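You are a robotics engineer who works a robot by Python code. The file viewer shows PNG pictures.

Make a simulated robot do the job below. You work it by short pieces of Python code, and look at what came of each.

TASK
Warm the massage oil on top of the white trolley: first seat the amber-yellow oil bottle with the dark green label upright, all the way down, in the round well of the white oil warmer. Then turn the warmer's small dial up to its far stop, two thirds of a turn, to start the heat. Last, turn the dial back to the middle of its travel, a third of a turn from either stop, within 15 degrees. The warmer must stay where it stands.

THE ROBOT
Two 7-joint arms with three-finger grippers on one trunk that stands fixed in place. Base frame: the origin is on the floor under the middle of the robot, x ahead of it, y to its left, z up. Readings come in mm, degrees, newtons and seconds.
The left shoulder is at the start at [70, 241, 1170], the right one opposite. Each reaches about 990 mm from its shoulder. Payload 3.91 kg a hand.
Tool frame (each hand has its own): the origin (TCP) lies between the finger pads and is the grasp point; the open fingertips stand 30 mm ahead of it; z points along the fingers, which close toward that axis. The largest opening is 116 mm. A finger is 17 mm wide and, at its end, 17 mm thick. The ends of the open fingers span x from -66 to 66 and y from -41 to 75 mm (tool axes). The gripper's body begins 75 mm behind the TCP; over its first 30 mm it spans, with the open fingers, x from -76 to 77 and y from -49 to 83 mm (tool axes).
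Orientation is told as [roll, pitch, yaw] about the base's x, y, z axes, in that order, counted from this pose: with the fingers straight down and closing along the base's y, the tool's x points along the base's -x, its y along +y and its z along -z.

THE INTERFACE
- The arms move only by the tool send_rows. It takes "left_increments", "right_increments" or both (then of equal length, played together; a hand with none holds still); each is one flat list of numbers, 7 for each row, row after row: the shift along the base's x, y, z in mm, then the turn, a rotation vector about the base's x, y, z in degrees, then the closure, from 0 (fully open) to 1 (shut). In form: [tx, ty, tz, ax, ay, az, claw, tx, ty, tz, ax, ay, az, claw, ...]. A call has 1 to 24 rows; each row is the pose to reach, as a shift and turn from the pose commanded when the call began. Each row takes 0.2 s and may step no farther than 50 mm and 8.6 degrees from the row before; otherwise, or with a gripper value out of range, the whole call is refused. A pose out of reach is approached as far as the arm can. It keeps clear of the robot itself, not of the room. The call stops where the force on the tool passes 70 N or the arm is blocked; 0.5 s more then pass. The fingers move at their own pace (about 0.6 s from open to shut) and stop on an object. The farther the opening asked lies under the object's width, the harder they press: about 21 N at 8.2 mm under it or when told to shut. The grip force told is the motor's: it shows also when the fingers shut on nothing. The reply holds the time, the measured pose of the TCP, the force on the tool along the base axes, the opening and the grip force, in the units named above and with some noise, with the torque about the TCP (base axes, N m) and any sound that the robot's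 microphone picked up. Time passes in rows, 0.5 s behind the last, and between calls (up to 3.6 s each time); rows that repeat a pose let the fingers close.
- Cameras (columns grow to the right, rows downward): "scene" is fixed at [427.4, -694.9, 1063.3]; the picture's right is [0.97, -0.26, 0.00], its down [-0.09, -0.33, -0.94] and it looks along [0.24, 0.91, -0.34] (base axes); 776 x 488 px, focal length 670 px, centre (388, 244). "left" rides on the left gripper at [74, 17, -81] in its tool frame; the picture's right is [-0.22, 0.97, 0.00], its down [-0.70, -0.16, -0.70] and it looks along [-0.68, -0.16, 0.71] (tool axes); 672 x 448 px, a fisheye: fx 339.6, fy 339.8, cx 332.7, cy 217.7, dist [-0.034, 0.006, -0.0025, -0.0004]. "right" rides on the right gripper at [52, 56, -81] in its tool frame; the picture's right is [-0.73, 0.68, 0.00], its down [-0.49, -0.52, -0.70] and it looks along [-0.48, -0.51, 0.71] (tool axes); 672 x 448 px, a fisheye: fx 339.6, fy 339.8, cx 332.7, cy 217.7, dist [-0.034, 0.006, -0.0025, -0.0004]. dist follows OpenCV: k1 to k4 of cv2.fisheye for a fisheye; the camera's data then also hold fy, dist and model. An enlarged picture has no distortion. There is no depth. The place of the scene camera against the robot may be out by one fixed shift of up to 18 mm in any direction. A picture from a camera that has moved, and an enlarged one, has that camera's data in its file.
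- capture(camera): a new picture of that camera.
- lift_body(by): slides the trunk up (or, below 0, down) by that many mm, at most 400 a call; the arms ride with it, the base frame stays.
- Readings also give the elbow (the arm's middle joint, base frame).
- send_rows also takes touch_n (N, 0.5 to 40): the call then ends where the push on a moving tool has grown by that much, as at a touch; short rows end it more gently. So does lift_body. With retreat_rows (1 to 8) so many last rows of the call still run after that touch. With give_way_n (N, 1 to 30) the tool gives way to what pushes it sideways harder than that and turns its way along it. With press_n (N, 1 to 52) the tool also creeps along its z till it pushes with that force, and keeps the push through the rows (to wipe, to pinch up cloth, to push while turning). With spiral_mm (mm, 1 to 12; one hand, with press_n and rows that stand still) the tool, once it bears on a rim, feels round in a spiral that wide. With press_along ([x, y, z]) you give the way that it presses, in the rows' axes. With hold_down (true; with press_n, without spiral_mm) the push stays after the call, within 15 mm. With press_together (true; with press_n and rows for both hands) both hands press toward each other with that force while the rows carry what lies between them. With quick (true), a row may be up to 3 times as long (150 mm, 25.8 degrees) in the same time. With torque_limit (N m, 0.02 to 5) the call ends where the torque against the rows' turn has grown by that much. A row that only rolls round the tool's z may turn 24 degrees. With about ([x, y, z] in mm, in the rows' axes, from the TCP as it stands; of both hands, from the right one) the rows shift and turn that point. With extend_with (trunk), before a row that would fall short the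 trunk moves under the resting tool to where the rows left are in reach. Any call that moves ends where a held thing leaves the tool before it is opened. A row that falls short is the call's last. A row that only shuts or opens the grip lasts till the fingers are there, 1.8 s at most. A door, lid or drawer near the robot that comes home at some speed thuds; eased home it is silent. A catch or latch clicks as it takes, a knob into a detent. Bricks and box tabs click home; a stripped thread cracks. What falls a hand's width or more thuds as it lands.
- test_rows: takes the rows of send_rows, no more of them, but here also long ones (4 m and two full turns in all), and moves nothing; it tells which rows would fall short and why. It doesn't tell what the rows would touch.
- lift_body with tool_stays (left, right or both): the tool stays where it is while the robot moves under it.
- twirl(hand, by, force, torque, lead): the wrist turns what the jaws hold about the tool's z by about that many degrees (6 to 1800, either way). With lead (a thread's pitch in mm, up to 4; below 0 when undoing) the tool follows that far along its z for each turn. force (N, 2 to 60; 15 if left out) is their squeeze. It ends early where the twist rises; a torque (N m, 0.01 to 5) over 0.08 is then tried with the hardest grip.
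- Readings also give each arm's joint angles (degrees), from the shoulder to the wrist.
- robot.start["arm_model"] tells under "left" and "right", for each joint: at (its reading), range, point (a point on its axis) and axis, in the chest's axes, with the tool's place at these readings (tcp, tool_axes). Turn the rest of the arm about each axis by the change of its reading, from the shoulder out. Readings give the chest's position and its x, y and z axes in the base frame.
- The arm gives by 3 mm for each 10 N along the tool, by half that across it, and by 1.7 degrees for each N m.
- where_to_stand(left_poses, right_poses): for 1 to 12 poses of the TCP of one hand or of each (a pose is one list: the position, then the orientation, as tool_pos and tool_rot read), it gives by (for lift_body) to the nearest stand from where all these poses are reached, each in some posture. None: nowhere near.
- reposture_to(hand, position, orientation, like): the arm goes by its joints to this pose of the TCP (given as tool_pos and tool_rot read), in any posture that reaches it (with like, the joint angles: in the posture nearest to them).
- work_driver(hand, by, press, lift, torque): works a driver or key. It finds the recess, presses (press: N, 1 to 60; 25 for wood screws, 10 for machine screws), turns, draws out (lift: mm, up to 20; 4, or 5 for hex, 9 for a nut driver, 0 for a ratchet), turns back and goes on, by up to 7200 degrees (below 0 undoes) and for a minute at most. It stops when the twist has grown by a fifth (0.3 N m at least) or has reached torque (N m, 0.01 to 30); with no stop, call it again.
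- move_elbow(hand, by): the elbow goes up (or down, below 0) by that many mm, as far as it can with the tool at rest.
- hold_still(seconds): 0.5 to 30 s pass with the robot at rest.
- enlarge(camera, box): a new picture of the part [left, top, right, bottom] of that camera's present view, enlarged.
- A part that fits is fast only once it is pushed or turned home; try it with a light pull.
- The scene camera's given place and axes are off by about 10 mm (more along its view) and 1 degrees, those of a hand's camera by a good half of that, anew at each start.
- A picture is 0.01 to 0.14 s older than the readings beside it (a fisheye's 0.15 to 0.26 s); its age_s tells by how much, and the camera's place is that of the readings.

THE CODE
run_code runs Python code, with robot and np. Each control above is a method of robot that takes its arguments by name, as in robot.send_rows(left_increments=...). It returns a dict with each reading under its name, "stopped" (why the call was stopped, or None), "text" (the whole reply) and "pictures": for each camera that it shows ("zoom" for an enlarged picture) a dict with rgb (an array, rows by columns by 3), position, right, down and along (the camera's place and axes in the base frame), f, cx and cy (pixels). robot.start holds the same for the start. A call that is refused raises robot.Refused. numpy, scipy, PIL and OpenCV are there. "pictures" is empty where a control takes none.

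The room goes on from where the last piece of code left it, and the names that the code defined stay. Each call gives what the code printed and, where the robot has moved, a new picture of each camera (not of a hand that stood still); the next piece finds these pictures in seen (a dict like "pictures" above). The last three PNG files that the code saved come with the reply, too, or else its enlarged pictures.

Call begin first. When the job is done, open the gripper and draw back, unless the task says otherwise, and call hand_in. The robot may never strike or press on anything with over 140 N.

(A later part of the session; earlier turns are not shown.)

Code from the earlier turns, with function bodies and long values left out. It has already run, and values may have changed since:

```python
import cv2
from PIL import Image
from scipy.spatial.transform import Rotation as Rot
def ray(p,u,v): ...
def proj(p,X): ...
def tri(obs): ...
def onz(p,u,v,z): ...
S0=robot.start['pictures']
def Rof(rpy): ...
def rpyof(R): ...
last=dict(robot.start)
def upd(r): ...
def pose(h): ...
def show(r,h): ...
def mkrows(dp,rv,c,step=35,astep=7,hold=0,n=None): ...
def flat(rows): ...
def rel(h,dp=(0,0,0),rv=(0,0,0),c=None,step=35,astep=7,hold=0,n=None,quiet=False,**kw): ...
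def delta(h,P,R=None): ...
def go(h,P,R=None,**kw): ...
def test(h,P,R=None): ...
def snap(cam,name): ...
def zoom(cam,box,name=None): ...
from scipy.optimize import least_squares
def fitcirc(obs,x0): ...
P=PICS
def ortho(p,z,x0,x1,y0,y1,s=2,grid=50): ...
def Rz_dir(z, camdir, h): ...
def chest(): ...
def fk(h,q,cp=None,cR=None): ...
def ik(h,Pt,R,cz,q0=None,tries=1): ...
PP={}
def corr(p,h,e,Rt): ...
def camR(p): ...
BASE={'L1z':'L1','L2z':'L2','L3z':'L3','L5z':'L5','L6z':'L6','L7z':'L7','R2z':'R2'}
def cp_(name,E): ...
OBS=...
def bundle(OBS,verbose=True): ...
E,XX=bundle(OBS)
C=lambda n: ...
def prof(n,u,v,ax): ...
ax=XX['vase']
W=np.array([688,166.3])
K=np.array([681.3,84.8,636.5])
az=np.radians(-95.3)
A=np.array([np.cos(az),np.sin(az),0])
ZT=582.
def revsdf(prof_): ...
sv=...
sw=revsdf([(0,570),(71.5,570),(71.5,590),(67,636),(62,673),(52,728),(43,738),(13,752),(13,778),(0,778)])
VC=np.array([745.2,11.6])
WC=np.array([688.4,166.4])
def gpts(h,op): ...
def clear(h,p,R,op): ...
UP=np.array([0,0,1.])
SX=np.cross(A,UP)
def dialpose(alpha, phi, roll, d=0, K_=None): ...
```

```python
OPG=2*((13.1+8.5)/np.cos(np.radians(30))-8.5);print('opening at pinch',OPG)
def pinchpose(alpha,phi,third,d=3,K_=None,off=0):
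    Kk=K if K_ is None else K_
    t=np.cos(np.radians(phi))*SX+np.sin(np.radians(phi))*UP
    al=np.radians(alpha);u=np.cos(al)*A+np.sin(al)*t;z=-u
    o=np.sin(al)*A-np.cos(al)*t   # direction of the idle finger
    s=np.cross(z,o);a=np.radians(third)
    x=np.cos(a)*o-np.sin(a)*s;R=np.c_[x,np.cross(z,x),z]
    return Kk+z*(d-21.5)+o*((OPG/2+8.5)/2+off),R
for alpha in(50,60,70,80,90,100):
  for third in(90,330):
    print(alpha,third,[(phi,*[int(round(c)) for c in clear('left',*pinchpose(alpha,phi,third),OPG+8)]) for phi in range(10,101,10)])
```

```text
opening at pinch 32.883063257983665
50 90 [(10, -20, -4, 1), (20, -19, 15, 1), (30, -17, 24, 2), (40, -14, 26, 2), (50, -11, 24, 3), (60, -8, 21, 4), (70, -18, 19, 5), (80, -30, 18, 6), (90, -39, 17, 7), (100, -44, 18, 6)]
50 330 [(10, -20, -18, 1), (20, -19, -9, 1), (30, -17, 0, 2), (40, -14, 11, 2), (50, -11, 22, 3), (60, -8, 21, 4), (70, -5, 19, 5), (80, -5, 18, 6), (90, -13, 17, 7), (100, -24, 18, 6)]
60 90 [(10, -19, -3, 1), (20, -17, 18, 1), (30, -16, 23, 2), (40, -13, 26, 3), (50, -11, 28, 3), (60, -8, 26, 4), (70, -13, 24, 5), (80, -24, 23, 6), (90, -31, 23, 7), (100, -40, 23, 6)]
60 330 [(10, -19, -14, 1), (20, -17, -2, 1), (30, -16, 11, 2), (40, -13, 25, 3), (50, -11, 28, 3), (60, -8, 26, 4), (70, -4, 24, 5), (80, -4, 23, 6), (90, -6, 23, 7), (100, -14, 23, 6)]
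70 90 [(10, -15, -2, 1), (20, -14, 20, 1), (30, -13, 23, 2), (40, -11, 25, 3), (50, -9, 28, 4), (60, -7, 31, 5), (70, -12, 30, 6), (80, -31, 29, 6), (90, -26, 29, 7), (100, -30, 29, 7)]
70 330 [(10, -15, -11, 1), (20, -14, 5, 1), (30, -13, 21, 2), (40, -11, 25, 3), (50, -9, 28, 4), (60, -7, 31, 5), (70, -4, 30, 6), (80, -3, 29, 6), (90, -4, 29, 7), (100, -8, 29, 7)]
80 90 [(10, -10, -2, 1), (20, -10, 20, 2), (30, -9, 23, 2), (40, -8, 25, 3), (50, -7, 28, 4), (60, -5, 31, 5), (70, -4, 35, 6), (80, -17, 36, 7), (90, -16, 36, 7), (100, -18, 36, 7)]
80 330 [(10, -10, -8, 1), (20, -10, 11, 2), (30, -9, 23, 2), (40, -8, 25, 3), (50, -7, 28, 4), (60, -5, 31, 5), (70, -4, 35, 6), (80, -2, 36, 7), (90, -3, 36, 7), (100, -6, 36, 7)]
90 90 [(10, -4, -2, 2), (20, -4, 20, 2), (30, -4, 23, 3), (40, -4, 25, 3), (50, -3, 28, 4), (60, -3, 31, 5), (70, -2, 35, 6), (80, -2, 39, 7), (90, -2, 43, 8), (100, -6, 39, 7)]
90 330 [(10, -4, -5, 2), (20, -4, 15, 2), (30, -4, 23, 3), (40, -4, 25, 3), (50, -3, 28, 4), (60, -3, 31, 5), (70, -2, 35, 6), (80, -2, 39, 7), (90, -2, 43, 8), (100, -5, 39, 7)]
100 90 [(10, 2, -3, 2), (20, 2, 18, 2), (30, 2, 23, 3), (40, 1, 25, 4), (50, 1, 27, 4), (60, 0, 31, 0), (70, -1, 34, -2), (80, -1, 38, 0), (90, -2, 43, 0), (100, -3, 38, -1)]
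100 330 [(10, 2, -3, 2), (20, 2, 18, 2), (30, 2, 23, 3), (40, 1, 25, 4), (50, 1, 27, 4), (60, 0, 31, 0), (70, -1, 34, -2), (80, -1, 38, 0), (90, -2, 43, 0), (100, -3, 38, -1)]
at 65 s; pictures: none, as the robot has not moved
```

```python
for alpha in(94,97,100,103,106):
  for d in(0,2):
    print(alpha,d,[(phi,*[round(float(c),1) for c in clear('left',*pinchpose(alpha,phi,90,d),OPG+5)[[0,2]]]) for phi in (15,25,35,45,55,65,75)])
q=np.array(last['left_joint angles'])
for cz in(1145,1050,950):
  for third in(90,330):
    qq=q.copy();out=[]
    for phi in(75,60,45,30,15):
        p,R=pinchpose(100,phi,third,1)
        e,qq=ik('left',p,R,cz,qq)[0];out.append((phi,round(e,1),np.round(qq).astype(int).tolist()))
    print(cz,third,rpyof(R),*out,sep='\n   ')
```

```text
94 0 [(15, 1.3, 3.1), (25, 1.2, 3.6), (35, 0.9, 4.3), (45, 0.6, 5.1), (55, 0.2, 6.0), (65, -0.2, 6.8), (75, -0.7, 7.6)]
94 2 [(15, -0.5, 3.1), (25, -0.5, 3.5), (35, -0.6, 4.1), (45, -0.7, 4.9), (55, -0.8, 5.7), (65, -0.9, 6.6), (75, -1.0, 7.4)]
97 0 [(15, 3.2, 3.1), (25, 2.9, 3.6), (35, 2.4, 4.3), (45, 1.9, 5.1), (55, 1.2, 6.0), (65, 0.5, 4.5), (75, -0.3, 3.6)]
97 2 [(15, 1.4, 3.1), (25, 1.2, 3.6), (35, 0.9, 4.2), (45, 0.6, 4.9), (55, 0.2, 5.8), (65, -0.2, 4.3), (75, -0.7, 3.5)]
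100 0 [(15, 5.2, 2.8), (25, 4.7, 3.6), (35, 4.0, 4.3), (45, 3.2, 5.0), (55, 2.3, 4.3), (65, 1.4, -0.3), (75, 0.4, -1.2)]
100 2 [(15, 3.3, 2.8), (25, 3.0, 3.6), (35, 2.5, 4.3), (45, 1.9, 5.0), (55, 1.3, 3.9), (65, 0.5, -0.4), (75, -0.3, -1.2)]
103 0 [(15, 7.1, 2.3), (25, 6.5, 3.3), (35, 5.7, 3.8), (45, 4.7, 3.1), (55, 3.7, -0.3), (65, 2.5, -5.1), (75, 1.2, -5.8)]
103 2 [(15, 5.3, 2.3), (25, 4.8, 3.3), (35, 4.1, 3.8), (45, 3.3, 3.1), (55, 2.4, -0.7), (65, 1.4, -5.1), (75, 0.4, -5.8)]
106 0 [(15, 9.1, 1.6), (25, 8.3, 2.7), (35, 7.4, 2.0), (45, 6.4, 0.8), (55, 5.1, -4.9), (65, 3.6, -9.8), (75, 2.0, -10.2)]
106 2 [(15, 7.2, 1.6), (25, 6.6, 2.7), (35, 5.7, 1.9), (45, 4.8, 0.8), (55, 3.8, -5.2), (65, 2.5, -9.8), (75, 1.2, -10.3)]
1145
   90
   [ 10.   75.  174.7]
   (75, np.float64(0.0), [93, 17, 42, 79, -76, -32, -116])
   (60, np.float64(0.0), [91, 22, 44, 89, -128, -32, -74])
   (45, np.float64(0.0), [78, 30, 56, 94, -159, -46, -57])
   (30, np.float64(0.4), [95, -20, -3, 93, -161, -69, 30])
   (15, np.float64(0.0), [86, -16, -1, 87, -153, -91, 30])
1145
   330
   [-73.47 -26.36  66.85]
   (75, np.float64(0.0), [104, -4, 12, 79, -2, -12, 67])
   (60, np.float64(0.0), [105, -6, 10, 89, -9, 16, 60])
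   (45, np.float64(0.0), [102, -9, 7, 94, -16, 43, 53])
   (30, np.float64(0.0), [95, -14, 2, 93, -21, 69, 46])
   (15, np.float64(0.0), [86, -18, -4, 87, -25, 91, 38])
1050
   90
   [ 10.   75.  174.7]
   (75, np.float64(0.0), [100, 24, 49, 88, -74, -43, -113])
   (60, np.float64(0.0), [102, 26, 45, 99, -115, -36, -81])
   (45, np.float64(0.0), [90, 34, 54, 105, -147, -49, -61])
   (30, np.float64(5.1), [110, -20, 2, 106, -161, -67, 30])
   (15, np.float64(0.0), [101, -17, 2, 102, -152, -91, 31])
1050
   330
   [-73.47 -26.36  66.85]
   (75, np.float64(0.0), [116, -2, 15, 88, -6, -16, 74])
   (60, np.float64(0.0), [119, -6, 11, 99, -12, 12, 67])
   (45, np.float64(0.0), [116, -11, 7, 105, -16, 40, 59])
   (30, np.float64(0.0), [110, -17, 3, 106, -20, 67, 51])
   (15, np.float64(0.0), [101, -20, 0, 102, -24, 91, 40])
950
   90
   [ 10.   75.  174.7]
   (75, np.float64(0.0), [107, 29, 56, 93, -67, -55, -112])
   (60, np.float64(0.0), [109, 32, 52, 105, -100, -45, -91])
   (45, np.float64(0.0), [99, 39, 58, 112, -132, -53, -70])
   (30, np.float64(0.0), [83, 44, 69, 116, -158, -63, -62])
   (15, np.float64(0.0), [114, 2, 16, 114, -161, -86, 12])
950
   330
   [-73.47 -26.36  66.85]
   (75, np.float64(0.0), [128, 0, 17, 93, -5, -25, 78])
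   (60, np.float64(0.0), [132, -4, 13, 105, -11, 3, 72])
   (45, np.float64(0.0), [131, -10, 10, 112, -15, 32, 64])
   (30, np.float64(0.0), [126, -17, 6, 116, -19, 60, 55])
   (15, np.float64(0.0), [118, -20, 4, 114, -23, 87, 44])
at 65 s; pictures: none, as the robot has not moved
```

```python
# rail: fit a horizontal line to rays from several views
rays=[('S',290,246),('S',340,237),('S',400,229),('L1',448,40),('L1',474,95),('L1',487,130),('L2',510,30),('L2',541,80),('L2',569,160),('L3',500,25),('L3',543,110),('L3',562,190),('R2',540,368),('R2',580,342)]
def f(x):
    dv=np.array([np.cos(x[2]),np.sin(x[2]),0]);p0=np.array([600,x[0],x[1]]);out=[]
    for n,u,v in rays:
        o,d=ray(C(n),u,v);nn=np.cross(dv,d);out.append((o-p0)@nn/np.linalg.norm(nn))
    return out
s=least_squares(f,[250,730,0.24],loss='soft_l1');print(s.x[:2],np.degrees(s.x[2]),s.fun)
dv=np.array([np.cos(s.x[2]),np.sin(s.x[2]),0]);p0=np.array([600,s.x[0],s.x[1]]);nn=np.cross(dv,UP)
RAIL=[]
for uv in[(247,345),(245,300),(245,275),(255,259),(275,249),(340,237),(410,229)]:
    o,d=ray(C('S'),*uv);X=o+d*((p0-o)@nn)/(d@nn);RAIL.append(X);print(uv,X)
RAIL=np.array(RAIL)
def segd(X,poly):
    a=poly[:-1];ab=poly[1:]-a;t=np.clip(((X[:,None]-a)*ab).sum(2)/(ab*ab).sum(1),0,1)
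    return np.linalg.norm(X[:,None]-a-t[...,None]*ab,axis=2).min(1)
qq=q.copy()
for phi in(60,50,40,30,25,20):
    p,R=pinchpose(100,phi,330,1);e,qq=ik('left',p,R,1145,qq)[0]
    pts=fk('left',qq)[2];arm=np.vstack([np.linspace(pts[3],pts[5],20),np.linspace(pts[5],p-100*R[:,2],10)])
    print(phi,pts[3],pts[5],'axis dist to rail',segd(arm,RAIL).min().round(1),clear('left',p,R,OPG+5))
```

```text
[247.52 727.82] 15.151681796365514 [-1.06 -0.76 -4.72 -2.58  0.1   0.75 -0.72  3.81  0.19  0.36  0.94 -7.63
  3.66  6.01]
(247, 345) [451.97 207.43 584.83]
(245, 300) [453.69 207.9  656.91]
(245, 275) [456.15 208.56 695.16]
(255, 259) [471.65 212.76 716.45]
(275, 249) [501.01 220.71 726.14]
(340, 237) [600.77 247.72 727.  ]
(410, 229) [720.27 280.08 719.74]
60 [ 436.17  220.28 1198.65] [560.67 125.07 840.24] axis dist to rail 143.3 [ 1.35 33.08  1.49]
50 [ 438.46  226.64 1184.38] [525.88 128.28 816.  ] axis dist to rail 127.0 [ 2.19 29.8   4.88]
40 [ 440.07  220.12 1162.87] [495.81 131.06 786.06] axis dist to rail 106.5 [ 2.93 27.02  4.66]
30 [ 439.62  206.04 1134.38] [471.38 133.31 751.33] axis dist to rail 86.8 [ 3.57 24.82  3.93]
25 [ 438.1   197.85 1117.76] [461.51 134.21 732.5 ] axis dist to rail 80.6 [ 3.83 23.95  3.6 ]
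20 [ 435.45  189.35 1099.84] [453.31 134.96 712.87] axis dist to rail 75.7 [ 4.06 18.46  3.19]
at 65 s; pictures: none, as the robot has not moved
```

```python
VC0=VC.copy();VC=np.array([750.,-26.])
for alpha in(80,85,90):
  for third in(330,90):
    qq=q.copy();print(alpha,third)
    out=[]
    for phi in(110,100,90,75,60,45,30):
        p,R=pinchpose(alpha,phi,third,3);e,qq=ik('left',p,R,1145,qq)[0]
        pts=fk('left',qq)[2];arm=np.vstack([np.linspace(pts[3],pts[5],20),np.linspace(pts[5],p-100*R[:,2],10)])
        print('   ',phi,round(e,1),np.round(qq),segd(arm,RAIL).min().round(),clear('left',p,R,OPG+8).round())
VC=VC0.copy()
```

```text
80 330
    110 10.3 [  72.  -17.   -9.   10.   29. -101.  103.] 224.0 [ 4. 35.  6.]
    100 21.4 [ 69. -18. -28.   5.  43. -96. 103.] 217.0 [18. 36.  7.]
    90 52.9 [ 68. -20. -48.   5.  57. -88. 102.] 211.0 [22. 36.  7.]
    75 97.4 [ 67. -20. -13.   5.   9. -75. 107.] 200.0 [23. 36.  6.]
    60 135.3 [ 63. -20.  36.   5. -61. -63. 120.] 189.0 [21. 31.  5.]
    45 158.9 [  53.  -20.   90.    6. -150.  -54.  147.] 181.0 [20. 26.  3.]
    30 163.7 [  49.  -20.   73.    5. -161.  -51.  169.] 177.0 [18. 23.  2.]
80 90
    110 10.4 [  68.  -12.   75.   10.  -53. -107. -129.] 224.0 [-9. 35.  6.]
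    100 0.0 [  73.    3.   72.   41.  -61.  -95. -117.] 217.0 [-2. 36.  7.]
    90 0.0 [  77.   10.   69.   58.  -72.  -83. -108.] 211.0 [ 6. 36.  7.]
    75 0.0 [ 81.  15.  61.  74. -92. -70. -92.] 200.0 [23. 36.  6.]
    60 0.0 [  85.   14.   50.   84. -113.  -63.  -69.] 189.0 [21. 31.  5.]
    45 0.0 [  85.   12.   44.   89. -133.  -69.  -43.] 179.0 [20. 26.  3.]
    30 0.0 [  83.    8.   37.   88. -144.  -82.  -21.] 153.0 [18. 23.  2.]
85 330
    110 7.1 [  73.  -15.   -4.   10.   29. -101.  101.] 215.0 [10. 35.  6.]
    100 25.4 [ 70. -17. -27.   5.  48. -95. 100.] 209.0 [20. 39.  7.]
    90 57.8 [ 68. -18. -50.   5.  65. -88.  98.] 202.0 [23. 39.  8.]
    75 104.0 [ 66. -20. -61.   5.  64. -74.  99.] 190.0 [23. 37.  6.]
    60 144.5 [ 64. -20. -12.   5.  -4. -58. 109.] 180.0 [22. 31.  5.]
    45 171.1 [  56.  -20.   46.    5. -104.  -46.  142.] 171.0 [21. 26.  4.]
    30 175.5 [  49.  -19.   70.    5. -161.  -45.  169.] 167.0 [20. 23.  2.]
85 90
    110 7.1 [  69.  -10.   77.   10.  -50. -106. -131.] 215.0 [ 1. 35.  6.]
    100 0.0 [  73.    6.   74.   43.  -60.  -92. -119.] 209.0 [ 7. 39.  7.]
    90 0.0 [  76.   13.   71.   60.  -72.  -80. -112.] 202.0 [15. 39.  8.]
    75 0.0 [ 80.  18.  63.  76. -93. -66. -96.] 190.0 [23. 37.  6.]
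    60 0.0 [  83.   19.   54.   86. -118.  -59.  -73.] 179.0 [22. 31.  5.]
    45 0.0 [  83.   18.   47.   91. -140.  -65.  -47.] 163.0 [21. 26.  4.]
    30 0.0 [  80.   15.   42.   90. -154.  -78.  -26.] 133.0 [20. 23.  2.]
90 330
    110 4.3 [  73.  -13.    2.   10.   28. -100.  100.] 206.0 [13. 35.  7.]
    100 28.6 [ 70. -15. -27.   5.  52. -95.  97.] 199.0 [22. 39.  7.]
    90 61.6 [ 69. -16. -52.   5.  73. -87.  94.] 192.0 [24. 43.  8.]
    75 109.1 [ 67. -18. -63.   5.  74. -73.  92.] 181.0 [24. 37.  7.]
    60 151.6 [ 63. -19. -65.   5.  61. -56.  94.] 170.0 [23. 31.  5.]
    45 181.5 [ 57. -20. -16.   5. -34. -34. 126.] 161.0 [22. 26.  4.]
    30 184.7 [  46.  -20. -144.    5.   42.  -27.  169.] 157.0 [22. 23.  3.]
90 90
    110 4.4 [  69.   -8.   79.   10.  -48. -105. -133.] 206.0 [10. 35.  7.]
    100 0.0 [  73.    9.   75.   45.  -58.  -89. -122.] 199.0 [16. 39.  7.]
    90 0.0 [  75.   16.   73.   61.  -71.  -77. -115.] 192.0 [24. 43.  8.]
    75 0.0 [  78.   22.   67.   78.  -94.  -62. -101.] 181.0 [24. 37.  7.]
    60 0.0 [  81.   24.   59.   88. -121.  -55.  -78.] 168.0 [23. 31.  5.]
    45 0.0 [  78.   25.   56.   92. -148.  -61.  -55.] 145.0 [22. 26.  4.]
    30 0.0 [  82.   16.   39.   92. -161.  -73.  -24.] 119.0 [22. 23.  3.]
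at 65 s; pictures: none, as the robot has not moved
```

```python
test('left',[745.2,11.6,860],[0,0,-20]);test('left',[745.2,11.6,780],[0,0,-20]);test('left',[750,-26,780],[0,0,-20])
r=go('left',[745.2,11.6,865],[0,0,-20],c=0.5,step=25,hold=3)
snap('left','L12');zoom('left',[270,40,410,180],'L12z');BASE['L12z']='L12'
print(proj(C('L12z'),[[745.2,11.6,793]]))
```

```text
every row is in reach
every row is in reach
every row is in reach
left t 67.1 pos [744.5, 11.9, 865.3] rot [0.1, 0.2, -19.7] F [0.6, -0.4, 0.3] M [0.0, 0.0, 0.0] open 58.6 gf 0.0 
   q [108.7, -3.5, 36.4, 52.6, -15.4, -76.8, 35.8] elb [425.2, 199.6, 1234.0] stop None
   > left joints allow a turn about the tool's z of: [230.0, -150.0]
[[337.05 407.65]]
at 67 s; pictures: scene, left, 099_zoom.png
```

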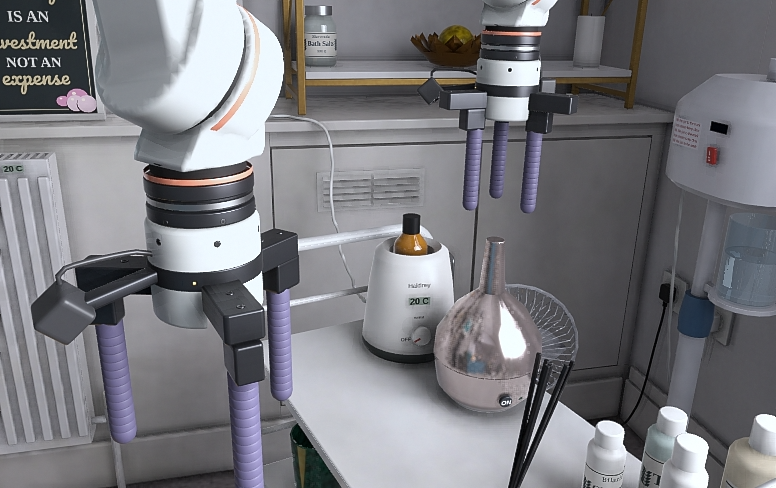

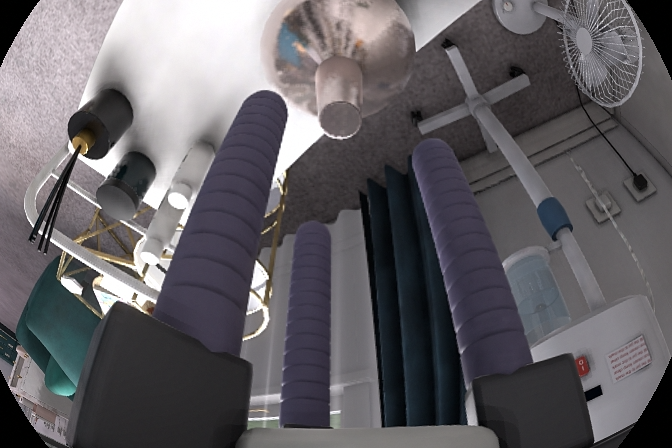

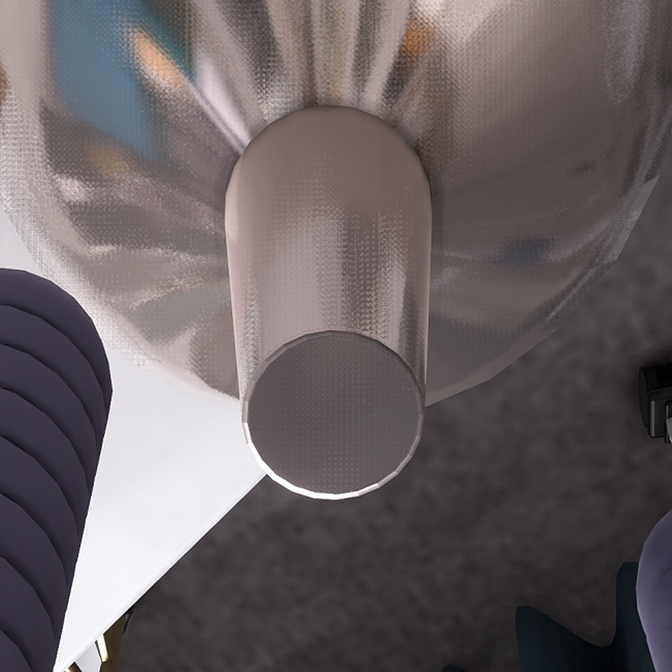

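```python
print(onz(C('L12z'),333,415,793))
r=go('left',[745.7,11.3,782],[0,0,-20],step=5,hold=2,touch_n=4)
r=rel('left',c=0.72,hold=3)
r=rel('left',c=0.79,hold=3)
r=rel('left',c=1.0,hold=4)
VG=pose('left')[0].copy()
zoom('scene',[425,300,565,425],'Sa');
r=rel('left',[0,0,4],n=8,hold=3,touch_n=10)
r=upd(robot.hold_still(seconds=1));show(r,'left')
zoom('scene',[425,300,565,425],'Sb');
```

```text
[745.76  10.66 793.  ]
left t 71.1 pos [745.6, 10.3, 779.4] rot [0.1, -0.2, -20.4] F [0.1, -0.2, -0.1] M [-0.02, 0.01, -0.01] open 58.6 gf 0.1 
   q [100.5, -5.6, 33.3, 48.2, -18.2, -70.1, 32.1] elb [436.4, 191.0, 1181.6] stop None
   > left joints allow a turn about the tool's z of: [220.0, -160.0]
left t 72.5 pos [746.7, 13.1, 780.6] rot [0.1, -0.1, -20.4] F [-0.6, -0.3, 0.0] M [0.03, -0.01, 0.0] open 32.6 gf 0.1 
   q [100.4, -5.6, 33.3, 47.9, -18.1, -70.4, 32.1] elb [435.9, 184.8, 1181.6] stop None
   > left joints allow a turn about the tool's z of: [220.0, -160.0]
left t 73.7 pos [746.4, 13.2, 780.5] rot [-0.3, 0.1, -20.4] F [0.0, 0.3, 0.6] M [0.02, -0.03, -0.06] open 27.2 gf 5.2 
   q [100.3, -5.4, 33.5, 48.0, -17.9, -70.4, 31.8] elb [437.6, 187.0, 1181.8] stop None
   > left joints allow a turn about the tool's z of: [220.0, -160.0]
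left t 75.9 pos [746.3, 13.1, 780.5] rot [-0.2, -0.3, -20.4] F [0.3, -0.1, -0.7] M [0.0, 0.04, -0.02] open 26.6 gf 20.6 
   q [100.8, -4.8, 34.4, 48.8, -19.1, -70.4, 32.5] elb [436.0, 192.2, 1180.4] stop None
   > left joints allow a turn about the tool's z of: [220.0, -160.0]
left t 78.4 pos [746.2, 10.5, 786.6] rot [-0.2, -0.2, -20.4] F [-0.3, -0.5, -1.8] M [0.01, 0.02, 0.05] open 26.6 gf 20.2 
   q [100.9, -4.9, 34.4, 48.8, -18.9, -70.6, 32.5] elb [437.8, 192.1, 1182.6] stop None
   > left joints allow a turn about the tool's z of: [220.0, -160.0]
left t 79.4 pos [746.1, 10.5, 786.5] rot [-0.2, -0.2, -20.4] F [0.3, 0.5, -0.9] M [0.01, 0.02, -0.01] open 26.6 gf 20.3 
   q [100.9, -4.9, 34.4, 48.8, -18.9, -70.6, 32.5] elb [437.8, 192.1, 1182.6] stop None
at 79 s; pictures: scene, left, 105_zoom.png, 108_zoom.png
```

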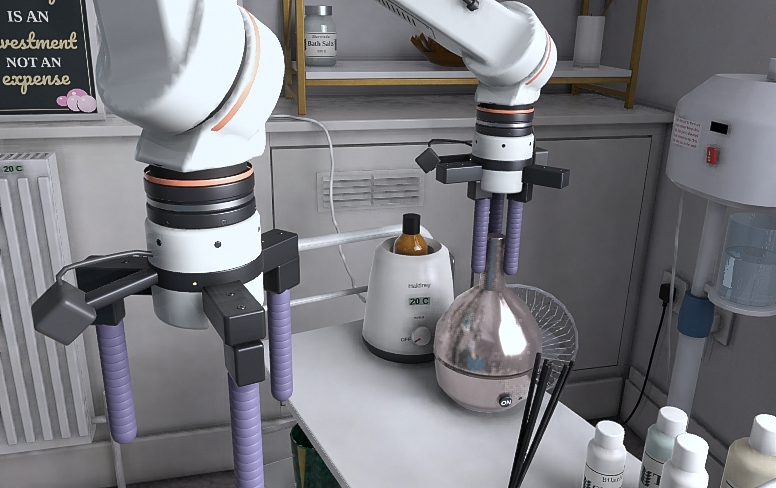

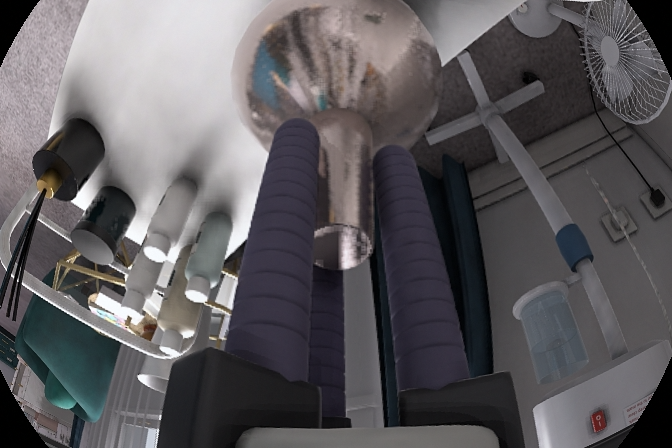

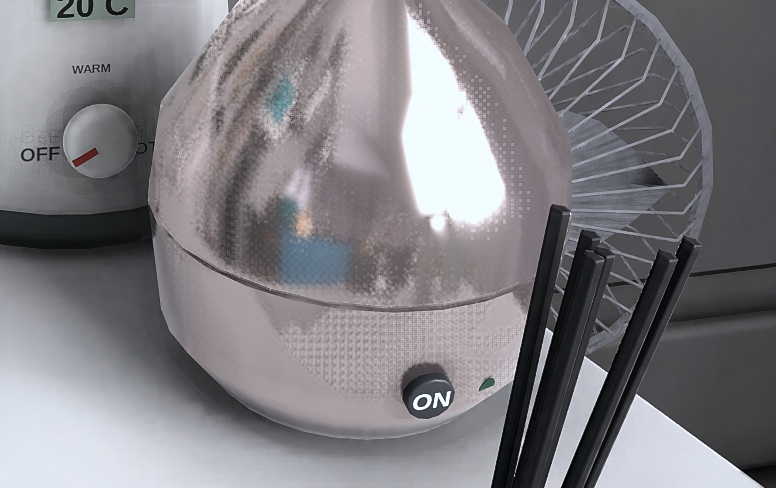

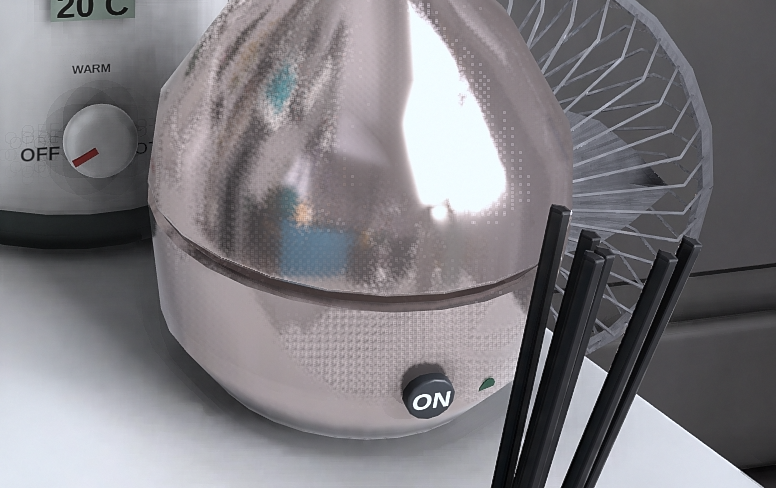

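```python
r=rel('left',[0,0,-4.5],n=9,hold=3,touch_n=5)
zoom('scene',[425,300,565,425],'Sc');
r=rel('left',c=0.5,hold=4)
r=rel('left',[0,0,85],step=12,hold=2)
zoom('scene',[425,300,565,425],'Sd');
zoom('scene',[415,225,585,425],'Sv2');
def diff(a,b):
    return np.abs(cv2.GaussianBlur(P[a]['rgb'],(0,0),1).astype(int)-cv2.GaussianBlur(P[b]['rgb'],(0,0),1).astype(int)).sum(2).clip(0,255).astype(np.uint8)
Image.fromarray(P['Sd']['rgb']).save('a.png');Image.fromarray(diff('Sv','Sv2')).save('d.png')
```

```text
left t 81.9 pos [746.4, 12.1, 781.8] rot [-0.2, -0.2, -20.4] F [0.7, -0.4, -1.9] M [-0.03, -0.01, 0.0] open 26.6 gf 20.4 
   q [100.3, -5.2, 34.3, 48.1, -18.9, -70.5, 32.3] elb [439.6, 186.2, 1181.3] stop None
   > left joints allow a turn about the tool's z of: [220.0, -160.0]
left t 83.5 pos [746.6, 12.4, 781.6] rot [-0.2, -0.1, -20.4] F [0.4, 0.3, -0.2] M [-0.02, -0.03, 0.0] open 57.6 gf 0.0 
   q [100.1, -5.2, 34.3, 47.8, -18.8, -70.7, 32.3] elb [437.5, 188.3, 1179.4] stop None
   > left joints allow a turn about the tool's z of: [220.0, -160.0]
left t 86.7 pos [745.6, 12.1, 864.8] rot [-0.2, -0.1, -20.4] F [-0.4, -0.9, 0.1] M [0.01, 0.01, 0.02] open 57.6 gf 0.1 
   q [108.4, -3.0, 37.0, 52.6, -16.3, -76.5, 35.2] elb [429.0, 200.7, 1233.7] stop None
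   > left joints allow a turn about the tool's z of: [230.0, -150.0]
at 87 s; pictures: scene, left, a.png, d.png
```

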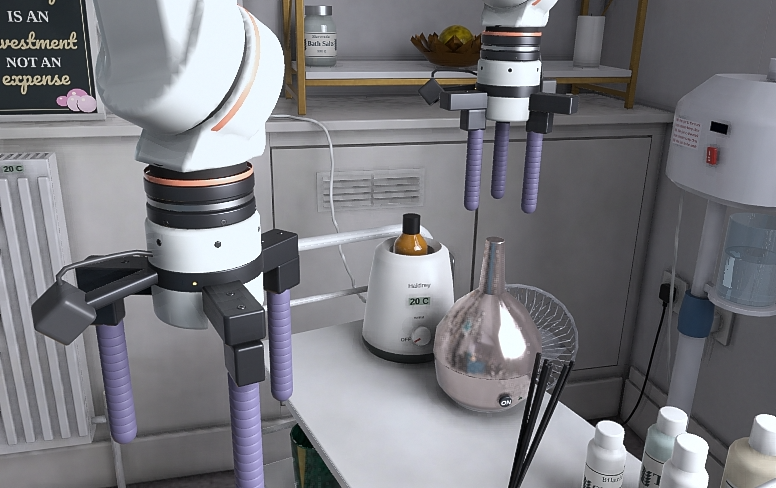

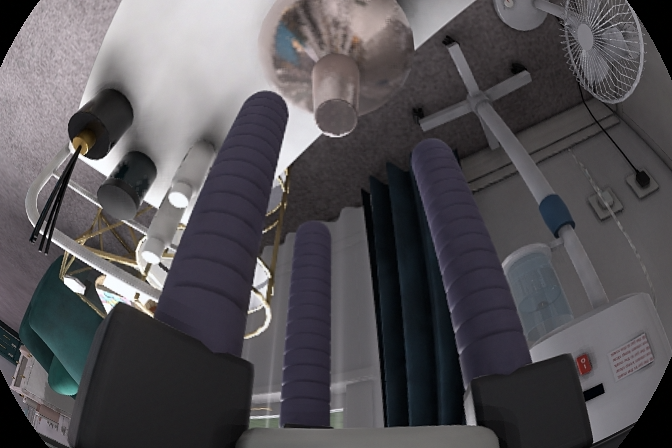

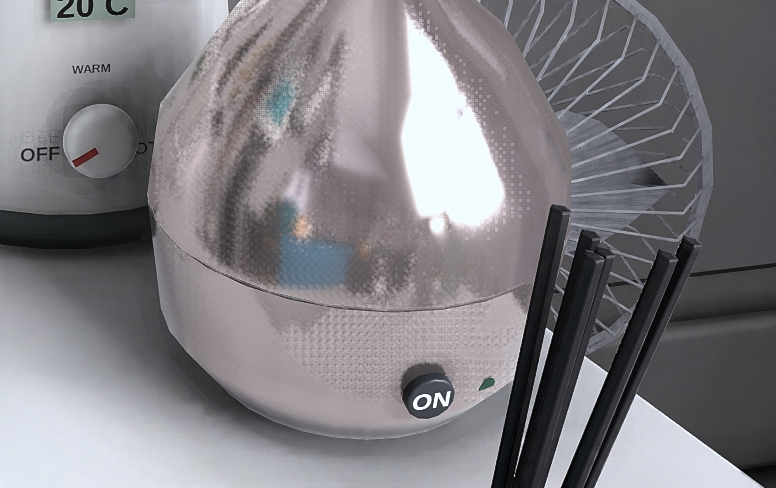

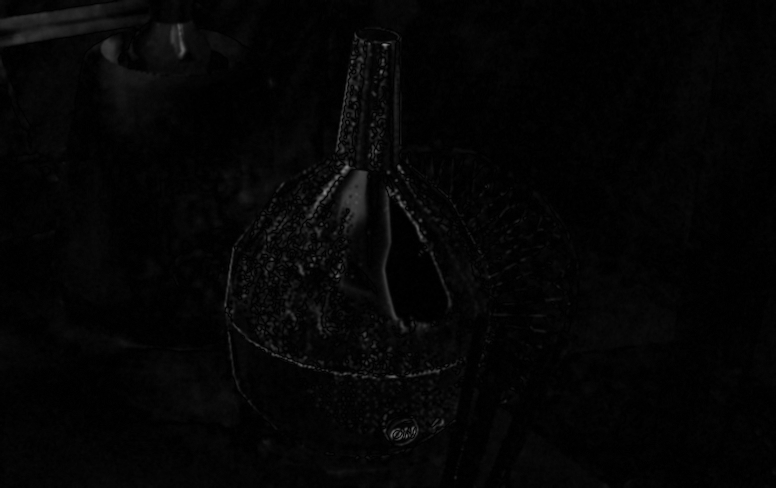

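```python
print(onz(cp_('L12',E),341,119.5,793))
snap('left','L13');print(onz(C('L13'),336,118,793))
VC=np.array([745.5,10.8])
for alpha,d in((94,-3),(96,-2),(96,-3),(98,-2)):
    qq=np.array([102,-9,7,94,-16,43,53.]);print(alpha,d)
    for phi in(60,50,40,30,20):
        p,R=pinchpose(alpha,phi,330,d);e,qq=ik('left',p,R,1145,qq)[0]
        pts=fk('left',qq)[2];arm=np.vstack([np.linspace(pts[3],pts[5],20),np.linspace(pts[5],p-100*R[:,2],10)])
        print('   ',phi,round(e,1),np.round(qq),segd(arm,RAIL).min().round(),clear('left',p,R,OPG+5).round(1))
p,R=pinchpose(96,50,330,-60);print(p,rpyof(R))
p1=p-R[:,2]*60+[0,0,40]
test('left',[640,50,870],[0,0,10])
test('left',p1,R)
```

```text
[745.66  11.09 793.  ]
[744.49  10.26 793.  ]
94 -3
    60 0.0 [106. -16.   4.  90.   1.  16.  62.] 159.0 [ 1.9 36.6  6.9]
    50 0.0 [105. -19.   2.  93.  -3.  34.  59.] 145.0 [ 2.7 32.9  6. ]
    40 0.0 [101. -20.   1.  95.  -6.  51.  52.] 128.0 [ 3.4 29.7  5.1]
    30 0.0 [ 96. -20.   1.  94.  -9.  68.  45.] 112.0 [ 4.  26.9  4.3]
    20 0.0 [ 90. -20.  -1.  90. -14.  83.  38.] 102.0 [ 4.5 19.2  3.5]
96 -2
    60 0.0 [106. -13.   6.  90.  -3.  16.  61.] 154.0 [ 2.1 35.7  6.6]
    50 0.0 [104. -15.   4.  93.  -7.  34.  58.] 140.0 [ 2.9 32.1  5.8]
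    40 0.0 [101. -19.   1.  95. -10.  52.  54.] 121.0 [ 3.7 29.   4.9]
    30 0.0 [ 96. -20.  -1.  94. -13.  68.  48.] 104.0 [ 4.3 26.3  4.1]
    20 0.0 [ 89. -20.  -2.  90. -16.  83.  40.] 93.0 [ 4.9 19.6  3.4]
96 -3
    60 0.0 [106. -13.   6.  90.  -3.  16.  61.] 154.0 [ 2.6 36.6  6.7]
    50 0.0 [104. -15.   4.  94.  -7.  35.  58.] 140.0 [ 3.5 32.9  5.9]
    40 0.0 [101. -19.   1.  95. -10.  52.  54.] 121.0 [ 4.4 29.6  5. ]
    30 0.0 [ 96. -20.  -1.  94. -13.  68.  48.] 104.0 [ 5.1 26.8  4.2]
    20 0.0 [ 89. -20.  -2.  90. -17.  84.  40.] 93.0 [ 5.7 20.   3.4]
98 -2
    60 0.0 [106.  -9.   8.  90.  -6.  17.  60.] 149.0 [ 2.8 35.7  5.2]
    50 0.0 [104. -12.   6.  93. -11.  35.  56.] 134.0 [ 3.8 32.1  5.7]
    40 0.0 [100. -15.   3.  95. -14.  52.  52.] 114.0 [ 4.7 29.   4.8]
    30 0.0 [ 96. -18.  -0.  94. -16.  69.  48.] 96.0 [ 5.5 26.3  4. ]
    20 0.0 [ 89. -20.  -3.  90. -19.  84.  42.] 85.0 [ 6.1 19.9  3.3]
[628.23  85.82 699.59] [-38.07 -14.6   57.58]
every row is in reach
every row is in reach
at 87 s; pictures: scene
```

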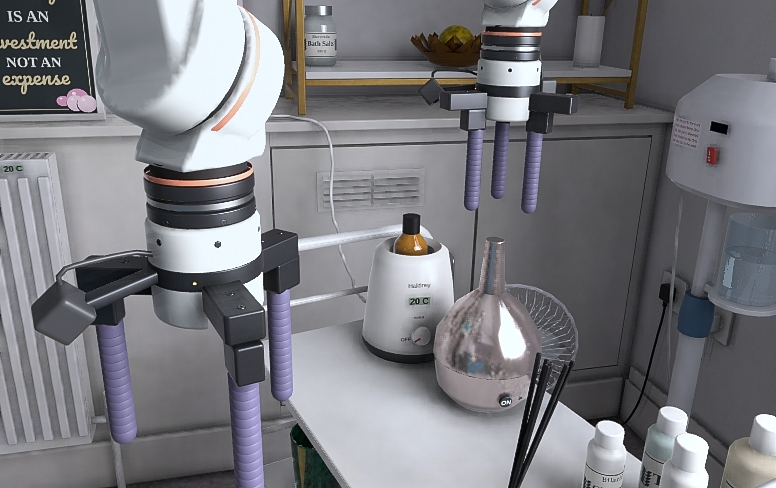

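```python
cof=lambda op:(117.0-op)/117.3
r=go('left',[620,60,860],[0,0,20],c=cof(39),step=25)
p,R=pinchpose(96,45,330,-110)
r=go('left',p+[0,0,20],R,step=20,astep=5,hold=1)
p,R=pinchpose(96,45,330,-55)
r=go('left',p,R,step=10,hold=4,touch_n=4)
snap('left','L14');print(proj(C('L14'),[K]))
zoom('left',[260,50,460,250],'L14z');BASE['L14z']='L14'
```

```text
left t 89.0 pos [621.0, 58.3, 859.9] rot [0.1, -0.2, 20.0] F [0.1, -0.8, -0.1] M [-0.01, -0.01, -0.02] open 38.8 gf 0.0 
   q [128.9, -0.7, 24.8, 91.4, -15.0, -50.4, 71.2] elb [376.9, 224.7, 1349.6] stop None
   > left joints allow a turn about the tool's z of: [290.0, -90.0]
left t 92.5 pos [588.9, 94.8, 750.1] rot [-43.0, -16.7, 59.0] F [0.6, 0.2, -0.7] M [0.0, -0.01, 0.01] open 38.8 gf 0.1 
   q [121.2, -15.0, 8.0, 119.2, -11.4, 52.2, 53.6] elb [393.0, 142.3, 1298.7] stop None
   > left joints allow a turn about the tool's z of: [10.0, -280.0]
left t 96.3 pos [625.8, 84.6, 690.7] rot [-42.7, -17.1, 58.9] F [0.2, -0.7, 0.0] M [0.01, 0.02, 0.01] open 38.8 gf 0.0 
   q [110.5, -10.2, 9.4, 107.1, -8.2, 49.6, 44.9] elb [422.6, 169.8, 1235.4] stop None
   > left joints allow a turn about the tool's z of: [30.0, -280.0]
[[349.5  129.87]]
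at 96 s; pictures: scene, left, 125_zoom.png
```

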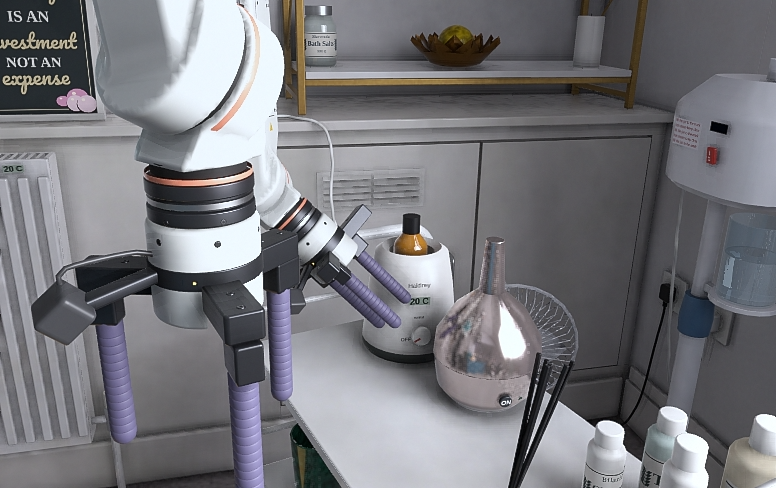

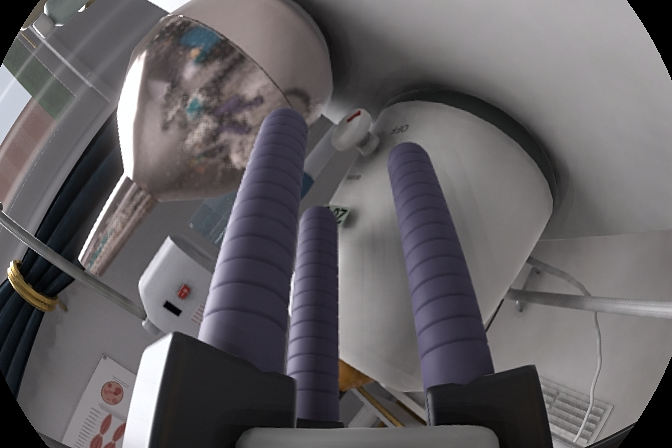

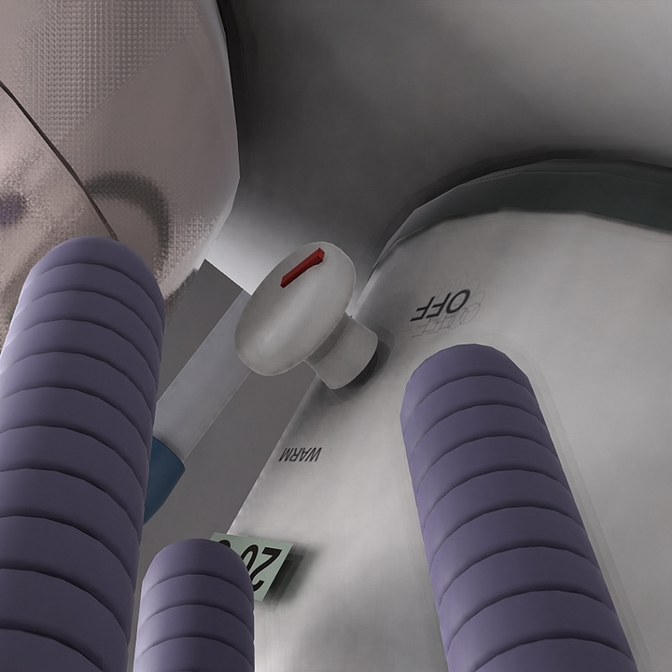

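```python
def kz(name,half=55):
    snap('left',name);PP[name]=pose('left')
    u,v=proj(C(name),[K])[0]
    zoom('left',[u-half,v-half,u+half,v+half],name+'z');BASE[name+'z']=name
    return P[name+'z']
p,R=pinchpose(96,62,330,-35);r=go('left',p,R,step=8,astep=3,hold=4,touch_n=4);kz('L15')
p,R=pinchpose(96,42,330,-35);r=go('left',p,R,step=8,astep=3,hold=4,touch_n=4);kz('L16')
p,R=pinchpose(96,24,330,-35);r=go('left',p,R,step=8,astep=3,hold=4,touch_n=4);kz('L17')
snap('right','R3');Image.fromarray(P['R3']['rgb']).save('r.png')
Image.fromarray(np.hstack([P['L15z']['rgb'],P['L16z']['rgb']])).save('a.png');Image.fromarray(P['L17z']['rgb']).save('b.png')
```

```text
left t 98.5 pos [652.8, 82.4, 689.1] rot [-27.1, -8.6, 55.2] F [0.2, 0.1, -0.5] M [0.02, 0.0, 0.0] open 38.8 gf 0.1 
   q [113.0, -8.3, 10.0, 96.6, 5.8, 14.2, 49.9] elb [418.1, 185.6, 1253.8] stop None
   > left joints allow a turn about the tool's z of: [90.0, -290.0]
left t 100.9 pos [639.6, 83.2, 673.9] rot [-45.4, -18.2, 59.6] F [0.2, -0.2, 0.4] M [-0.01, -0.01, 0.0] open 38.8 gf 0.1 
   q [106.3, -9.9, 9.1, 103.0, -9.8, 52.9, 42.9] elb [427.2, 174.8, 1211.9] stop None
   > left joints allow a turn about the tool's z of: [30.0, -270.0]
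left t 103.3 pos [626.1, 82.5, 660.1] rot [-63.7, -24.6, 66.3] F [-0.2, -0.5, -0.2] M [-0.01, 0.02, -0.02] open 38.8 gf 0.1 
   q [95.1, -10.5, 7.5, 100.3, -22.8, 85.1, 31.3] elb [435.3, 168.0, 1139.0] stop None
   > left joints allow a turn about the tool's z of: [210.0, -250.0]
at 103 s; pictures: scene, left, r.png, a.png, b.png
```

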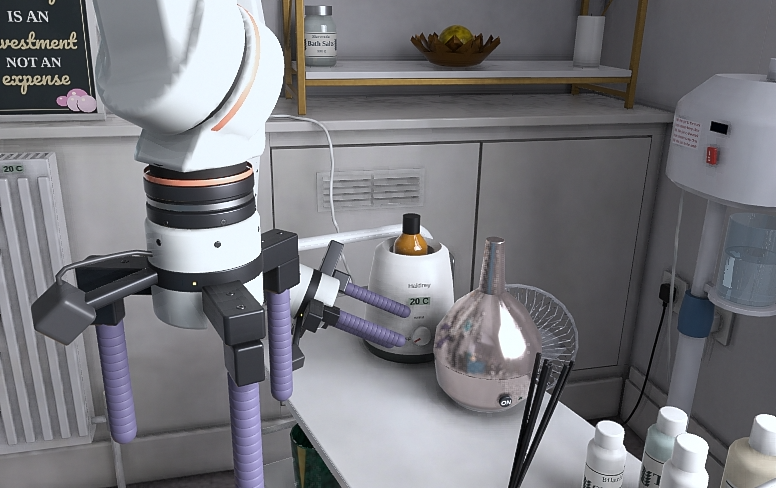

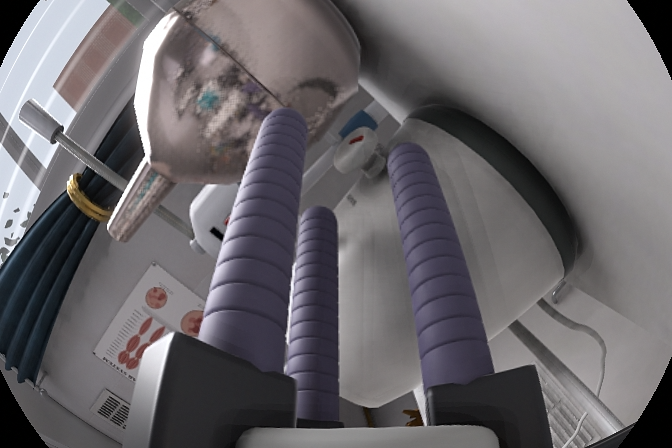

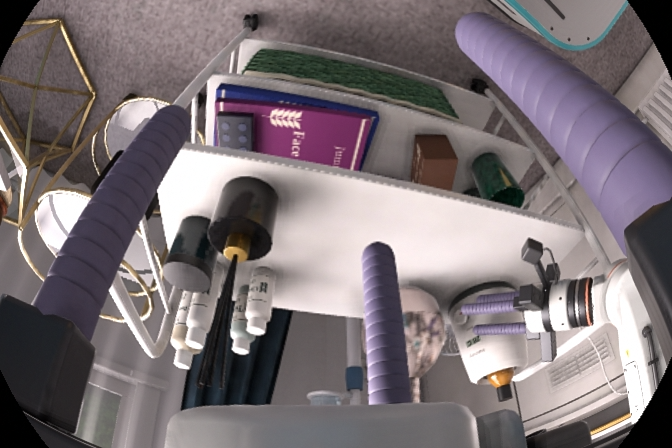

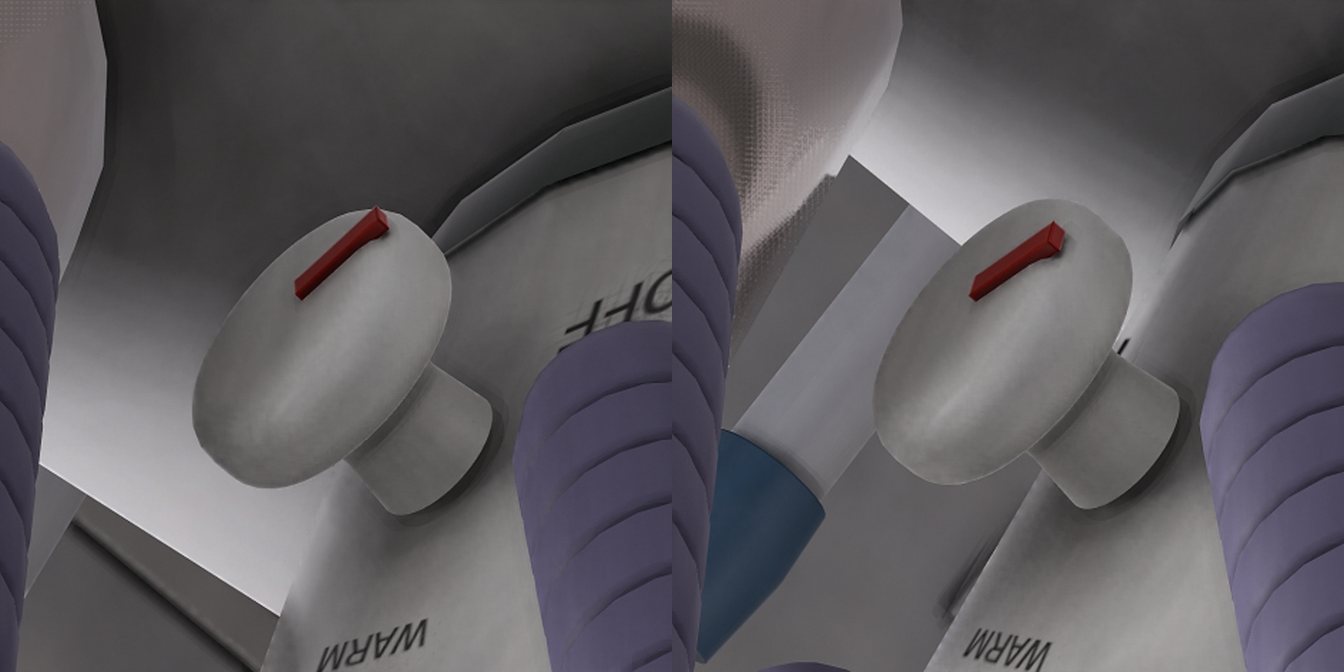

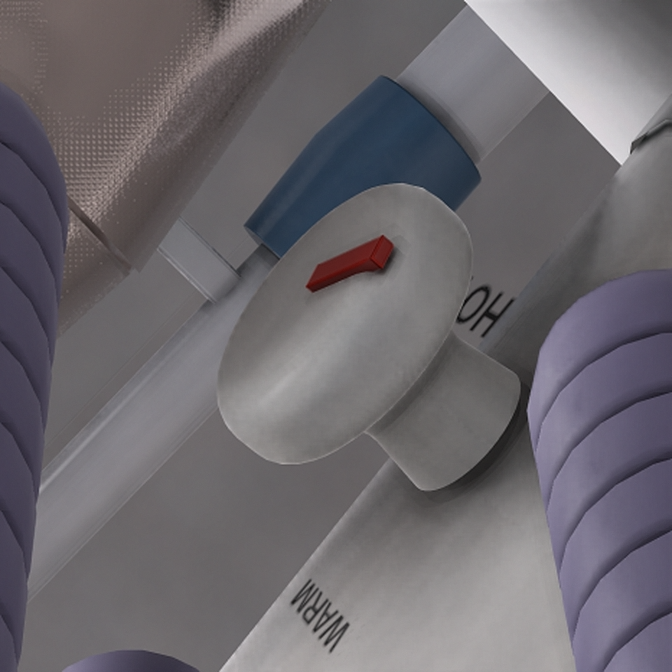

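```python
BASE['Sd']='S'
OBS['knob']=[('L15z',322,348),('L16z',331.5,341.5),('L17z',345.5,323.5),('L14z',295.5,308.5),('L3z',274.5,229),('L2z',180,214),('L1z',279,287.5),('Sd',100.5,141.5)]
# nominal camera in the tool frame
pL=np.array(robot.start['left_tool_pos']);RL=Rof(robot.start['left_tool_rot'])
cT=RL.T@(S0['left']['position']-pL);RcT=RL.T@camR(S0['left']);print(cT,RcT)
def toolcam(name,E):
    q=cp_(name,E);b=P[BASE.get(name,name)]
    Rt=camR(b)@RcT.T;pt=np.array(b['position'])-Rt@cT
    q['position']=Rt.T@(q['position']-pt)
    for k in('right','down','along'): q[k]=Rt.T@q[k]
    return q
FO=[('L14z',38.8,330,[(90,236),(30,268),(150,266),(165,310),(157,450),(143,600),(10,320)]),
    ('L14z',38.8,90,[(465,343),(412,372),(400,405),(525,372),(560,470),(605,600),(418,520),(438,650)]),
    ('L14z',38.8,210,[(200,538),(155,560),(141,600),(245,562),(254,620),(139,660)]),
    ('L14',38.8,330,[(200,335),(293,340),(225,255)]),('L14',38.8,90,[(421,360),(487,345)]),('L14',38.8,210,[(287,400),(338,400)])]
def fres(E):
    out=[]
    for n,op,a,pts in FO:
        q=toolcam(n,E);e=np.array([np.cos(np.radians(a)),np.sin(np.radians(a)),0])*(op/2+8.5)
        zs=np.linspace(21.5,-80,204);Xs=e+np.outer(zs,[0,0,1])
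        for u,v in pts:
            o,d=ray(q,u,v);out.append(np.linalg.norm(np.cross(Xs-o,d),axis=1).min()-8.5)
    return np.array(out)
print(fres(E))
def bundle2(OBS):
    names=list(OBS)
    X0=np.concatenate([tri([(P[n],u,v) for n,u,v in OBS[k]])[0] for k in names])
    def f(x):
        E=x[:18].reshape(3,6);out=list((E/np.array([[3,3,3,.4,.4,.4]]*2+[[10,10,10,.8,.8,.8]])).ravel())
        out+=list(fres(E)/0.6)
        for i,k in enumerate(names):
            X=x[18+3*i:21+3*i]
            for n,u,v in OBS[k]:
                o,d=ray(cp_(n,E),u,v);dist=np.linalg.norm(X-o)
                out+=list(np.cross(X-o,d)/(0.6+dist*(0.002 if n.endswith('z') or n[0]=='S' else 0.004))/(3 if k=='corner' else 1))
        return out
    s=least_squares(f,np.r_[E.ravel(),X0],loss='soft_l1')
    E_=s.x[:18].reshape(3,6);XX={k:s.x[18+3*i:21+3*i] for i,k in enumerate(names)}
    print(E_)
    for k in names: print(k,XX[k],[(n,round(float(np.linalg.norm(np.cross(XX[k]-ray(cp_(n,E_),u,v)[0],ray(cp_(n,E_),u,v)[1]))),1)) for n,u,v in OBS[k]])
    return E_,XX
E1,X1=bundle(OBS)
E2,X2=bundle2(OBS);print(fres(E2))
```

```text
[ 75.14  17.3  -80.37] [[-0.22 -0.69 -0.68]
 [ 0.97 -0.16 -0.15]
 [-0.   -0.7   0.71]]
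[ 1.63  1.12  1.06 -0.01  0.13  0.2   0.72  2.09  1.82  0.91  0.82 -0.27
 -0.56  0.15  0.68  1.96  1.12  0.09  1.32 -0.17 -0.47  0.61  0.62 -0.53
 -0.11 -0.35 -0.24 -0.78]
[[-2.34 -1.34 -3.55  0.27 -0.14 -0.06]
 [-1.82  2.77 -0.39 -0.41 -0.29  0.14]
 [-3.02  0.14  5.17  0.07  0.09 -0.52]]
cap [ 698.63 -122.86  738.85] [('L5z', 0.2), ('L6z', 0.1), ('L7z', 0.2), ('L1', 1.2), ('L2', 1.8), ('L3', 1.3), ('R2z', 0.5), ('S', 0.2)]
vase [745.53  11.5  794.37] [('L2z', 0.6), ('L3z', 0.2), ('L5', 0.6), ('L7', 0.2), ('S', 1.9)]
dial [681.06  79.73 637.54] [('L1z', 1.7), ('L2z', 1.5), ('L3z', 0.3), ('S', 1.4)]
corner [461.49 204.97 584.62] [('L1', 5.9), ('L2', 5.8), ('R2', 7.6), ('S', 2.0)]
knob [682.45  85.06 635.17] [('L15z', 0.5), ('L16z', 0.3), ('L17z', 1.0), ('L14z', 1.4), ('L3z', 0.6), ('L2z', 1.1), ('L1z', 1.3), ('Sd', 1.6)]
[[-2.12  0.75 -5.18  0.52 -0.13 -0.03]
 [-1.89  3.34 -0.54 -0.51 -0.29  0.14]
 [-3.43 -0.74  3.97  0.1   0.12 -0.62]]
cap [ 698.82 -122.88  740.26] [('L5z', 0.4), ('L6z', 0.2), ('L7z', 0.5), ('L1', 0.8), ('L2', 1.3), ('L3', 1.7), ('R2z', 0.6), ('S', 0.4)]
vase [745.93  11.94 796.36] [('L2z', 0.6), ('L3z', 0.4), ('L5', 0.7), ('L7', 0.2), ('S', 1.9)]
dial [681.4   80.11 638.38] [('L1z', 1.6), ('L2z', 1.4), ('L3z', 0.4), ('S', 1.2)]
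corner [461.47 205.89 585.41] [('L1', 5.4), ('L2', 5.5), ('R2', 6.8), ('S', 1.6)]
knob [682.62  85.86 635.61] [('L15z', 0.5), ('L16z', 0.4), ('L17z', 0.9), ('L14z', 1.4), ('L3z', 0.8), ('L2z', 1.1), ('L1z', 1.1), ('Sd', 0.9)]
[ 0.35  0.58  0.07 -0.27  0.26  0.3   0.64  0.36  0.17 -0.13  0.37 -0.08
 -0.45 -0.02  0.57 -0.1  -0.27 -0.02  0.09 -0.04 -0.56  0.54  0.68 -0.6
 -0.11 -0.37 -0.24 -0.8 ]
at 103 s; pictures: none, as the robot has not moved
```

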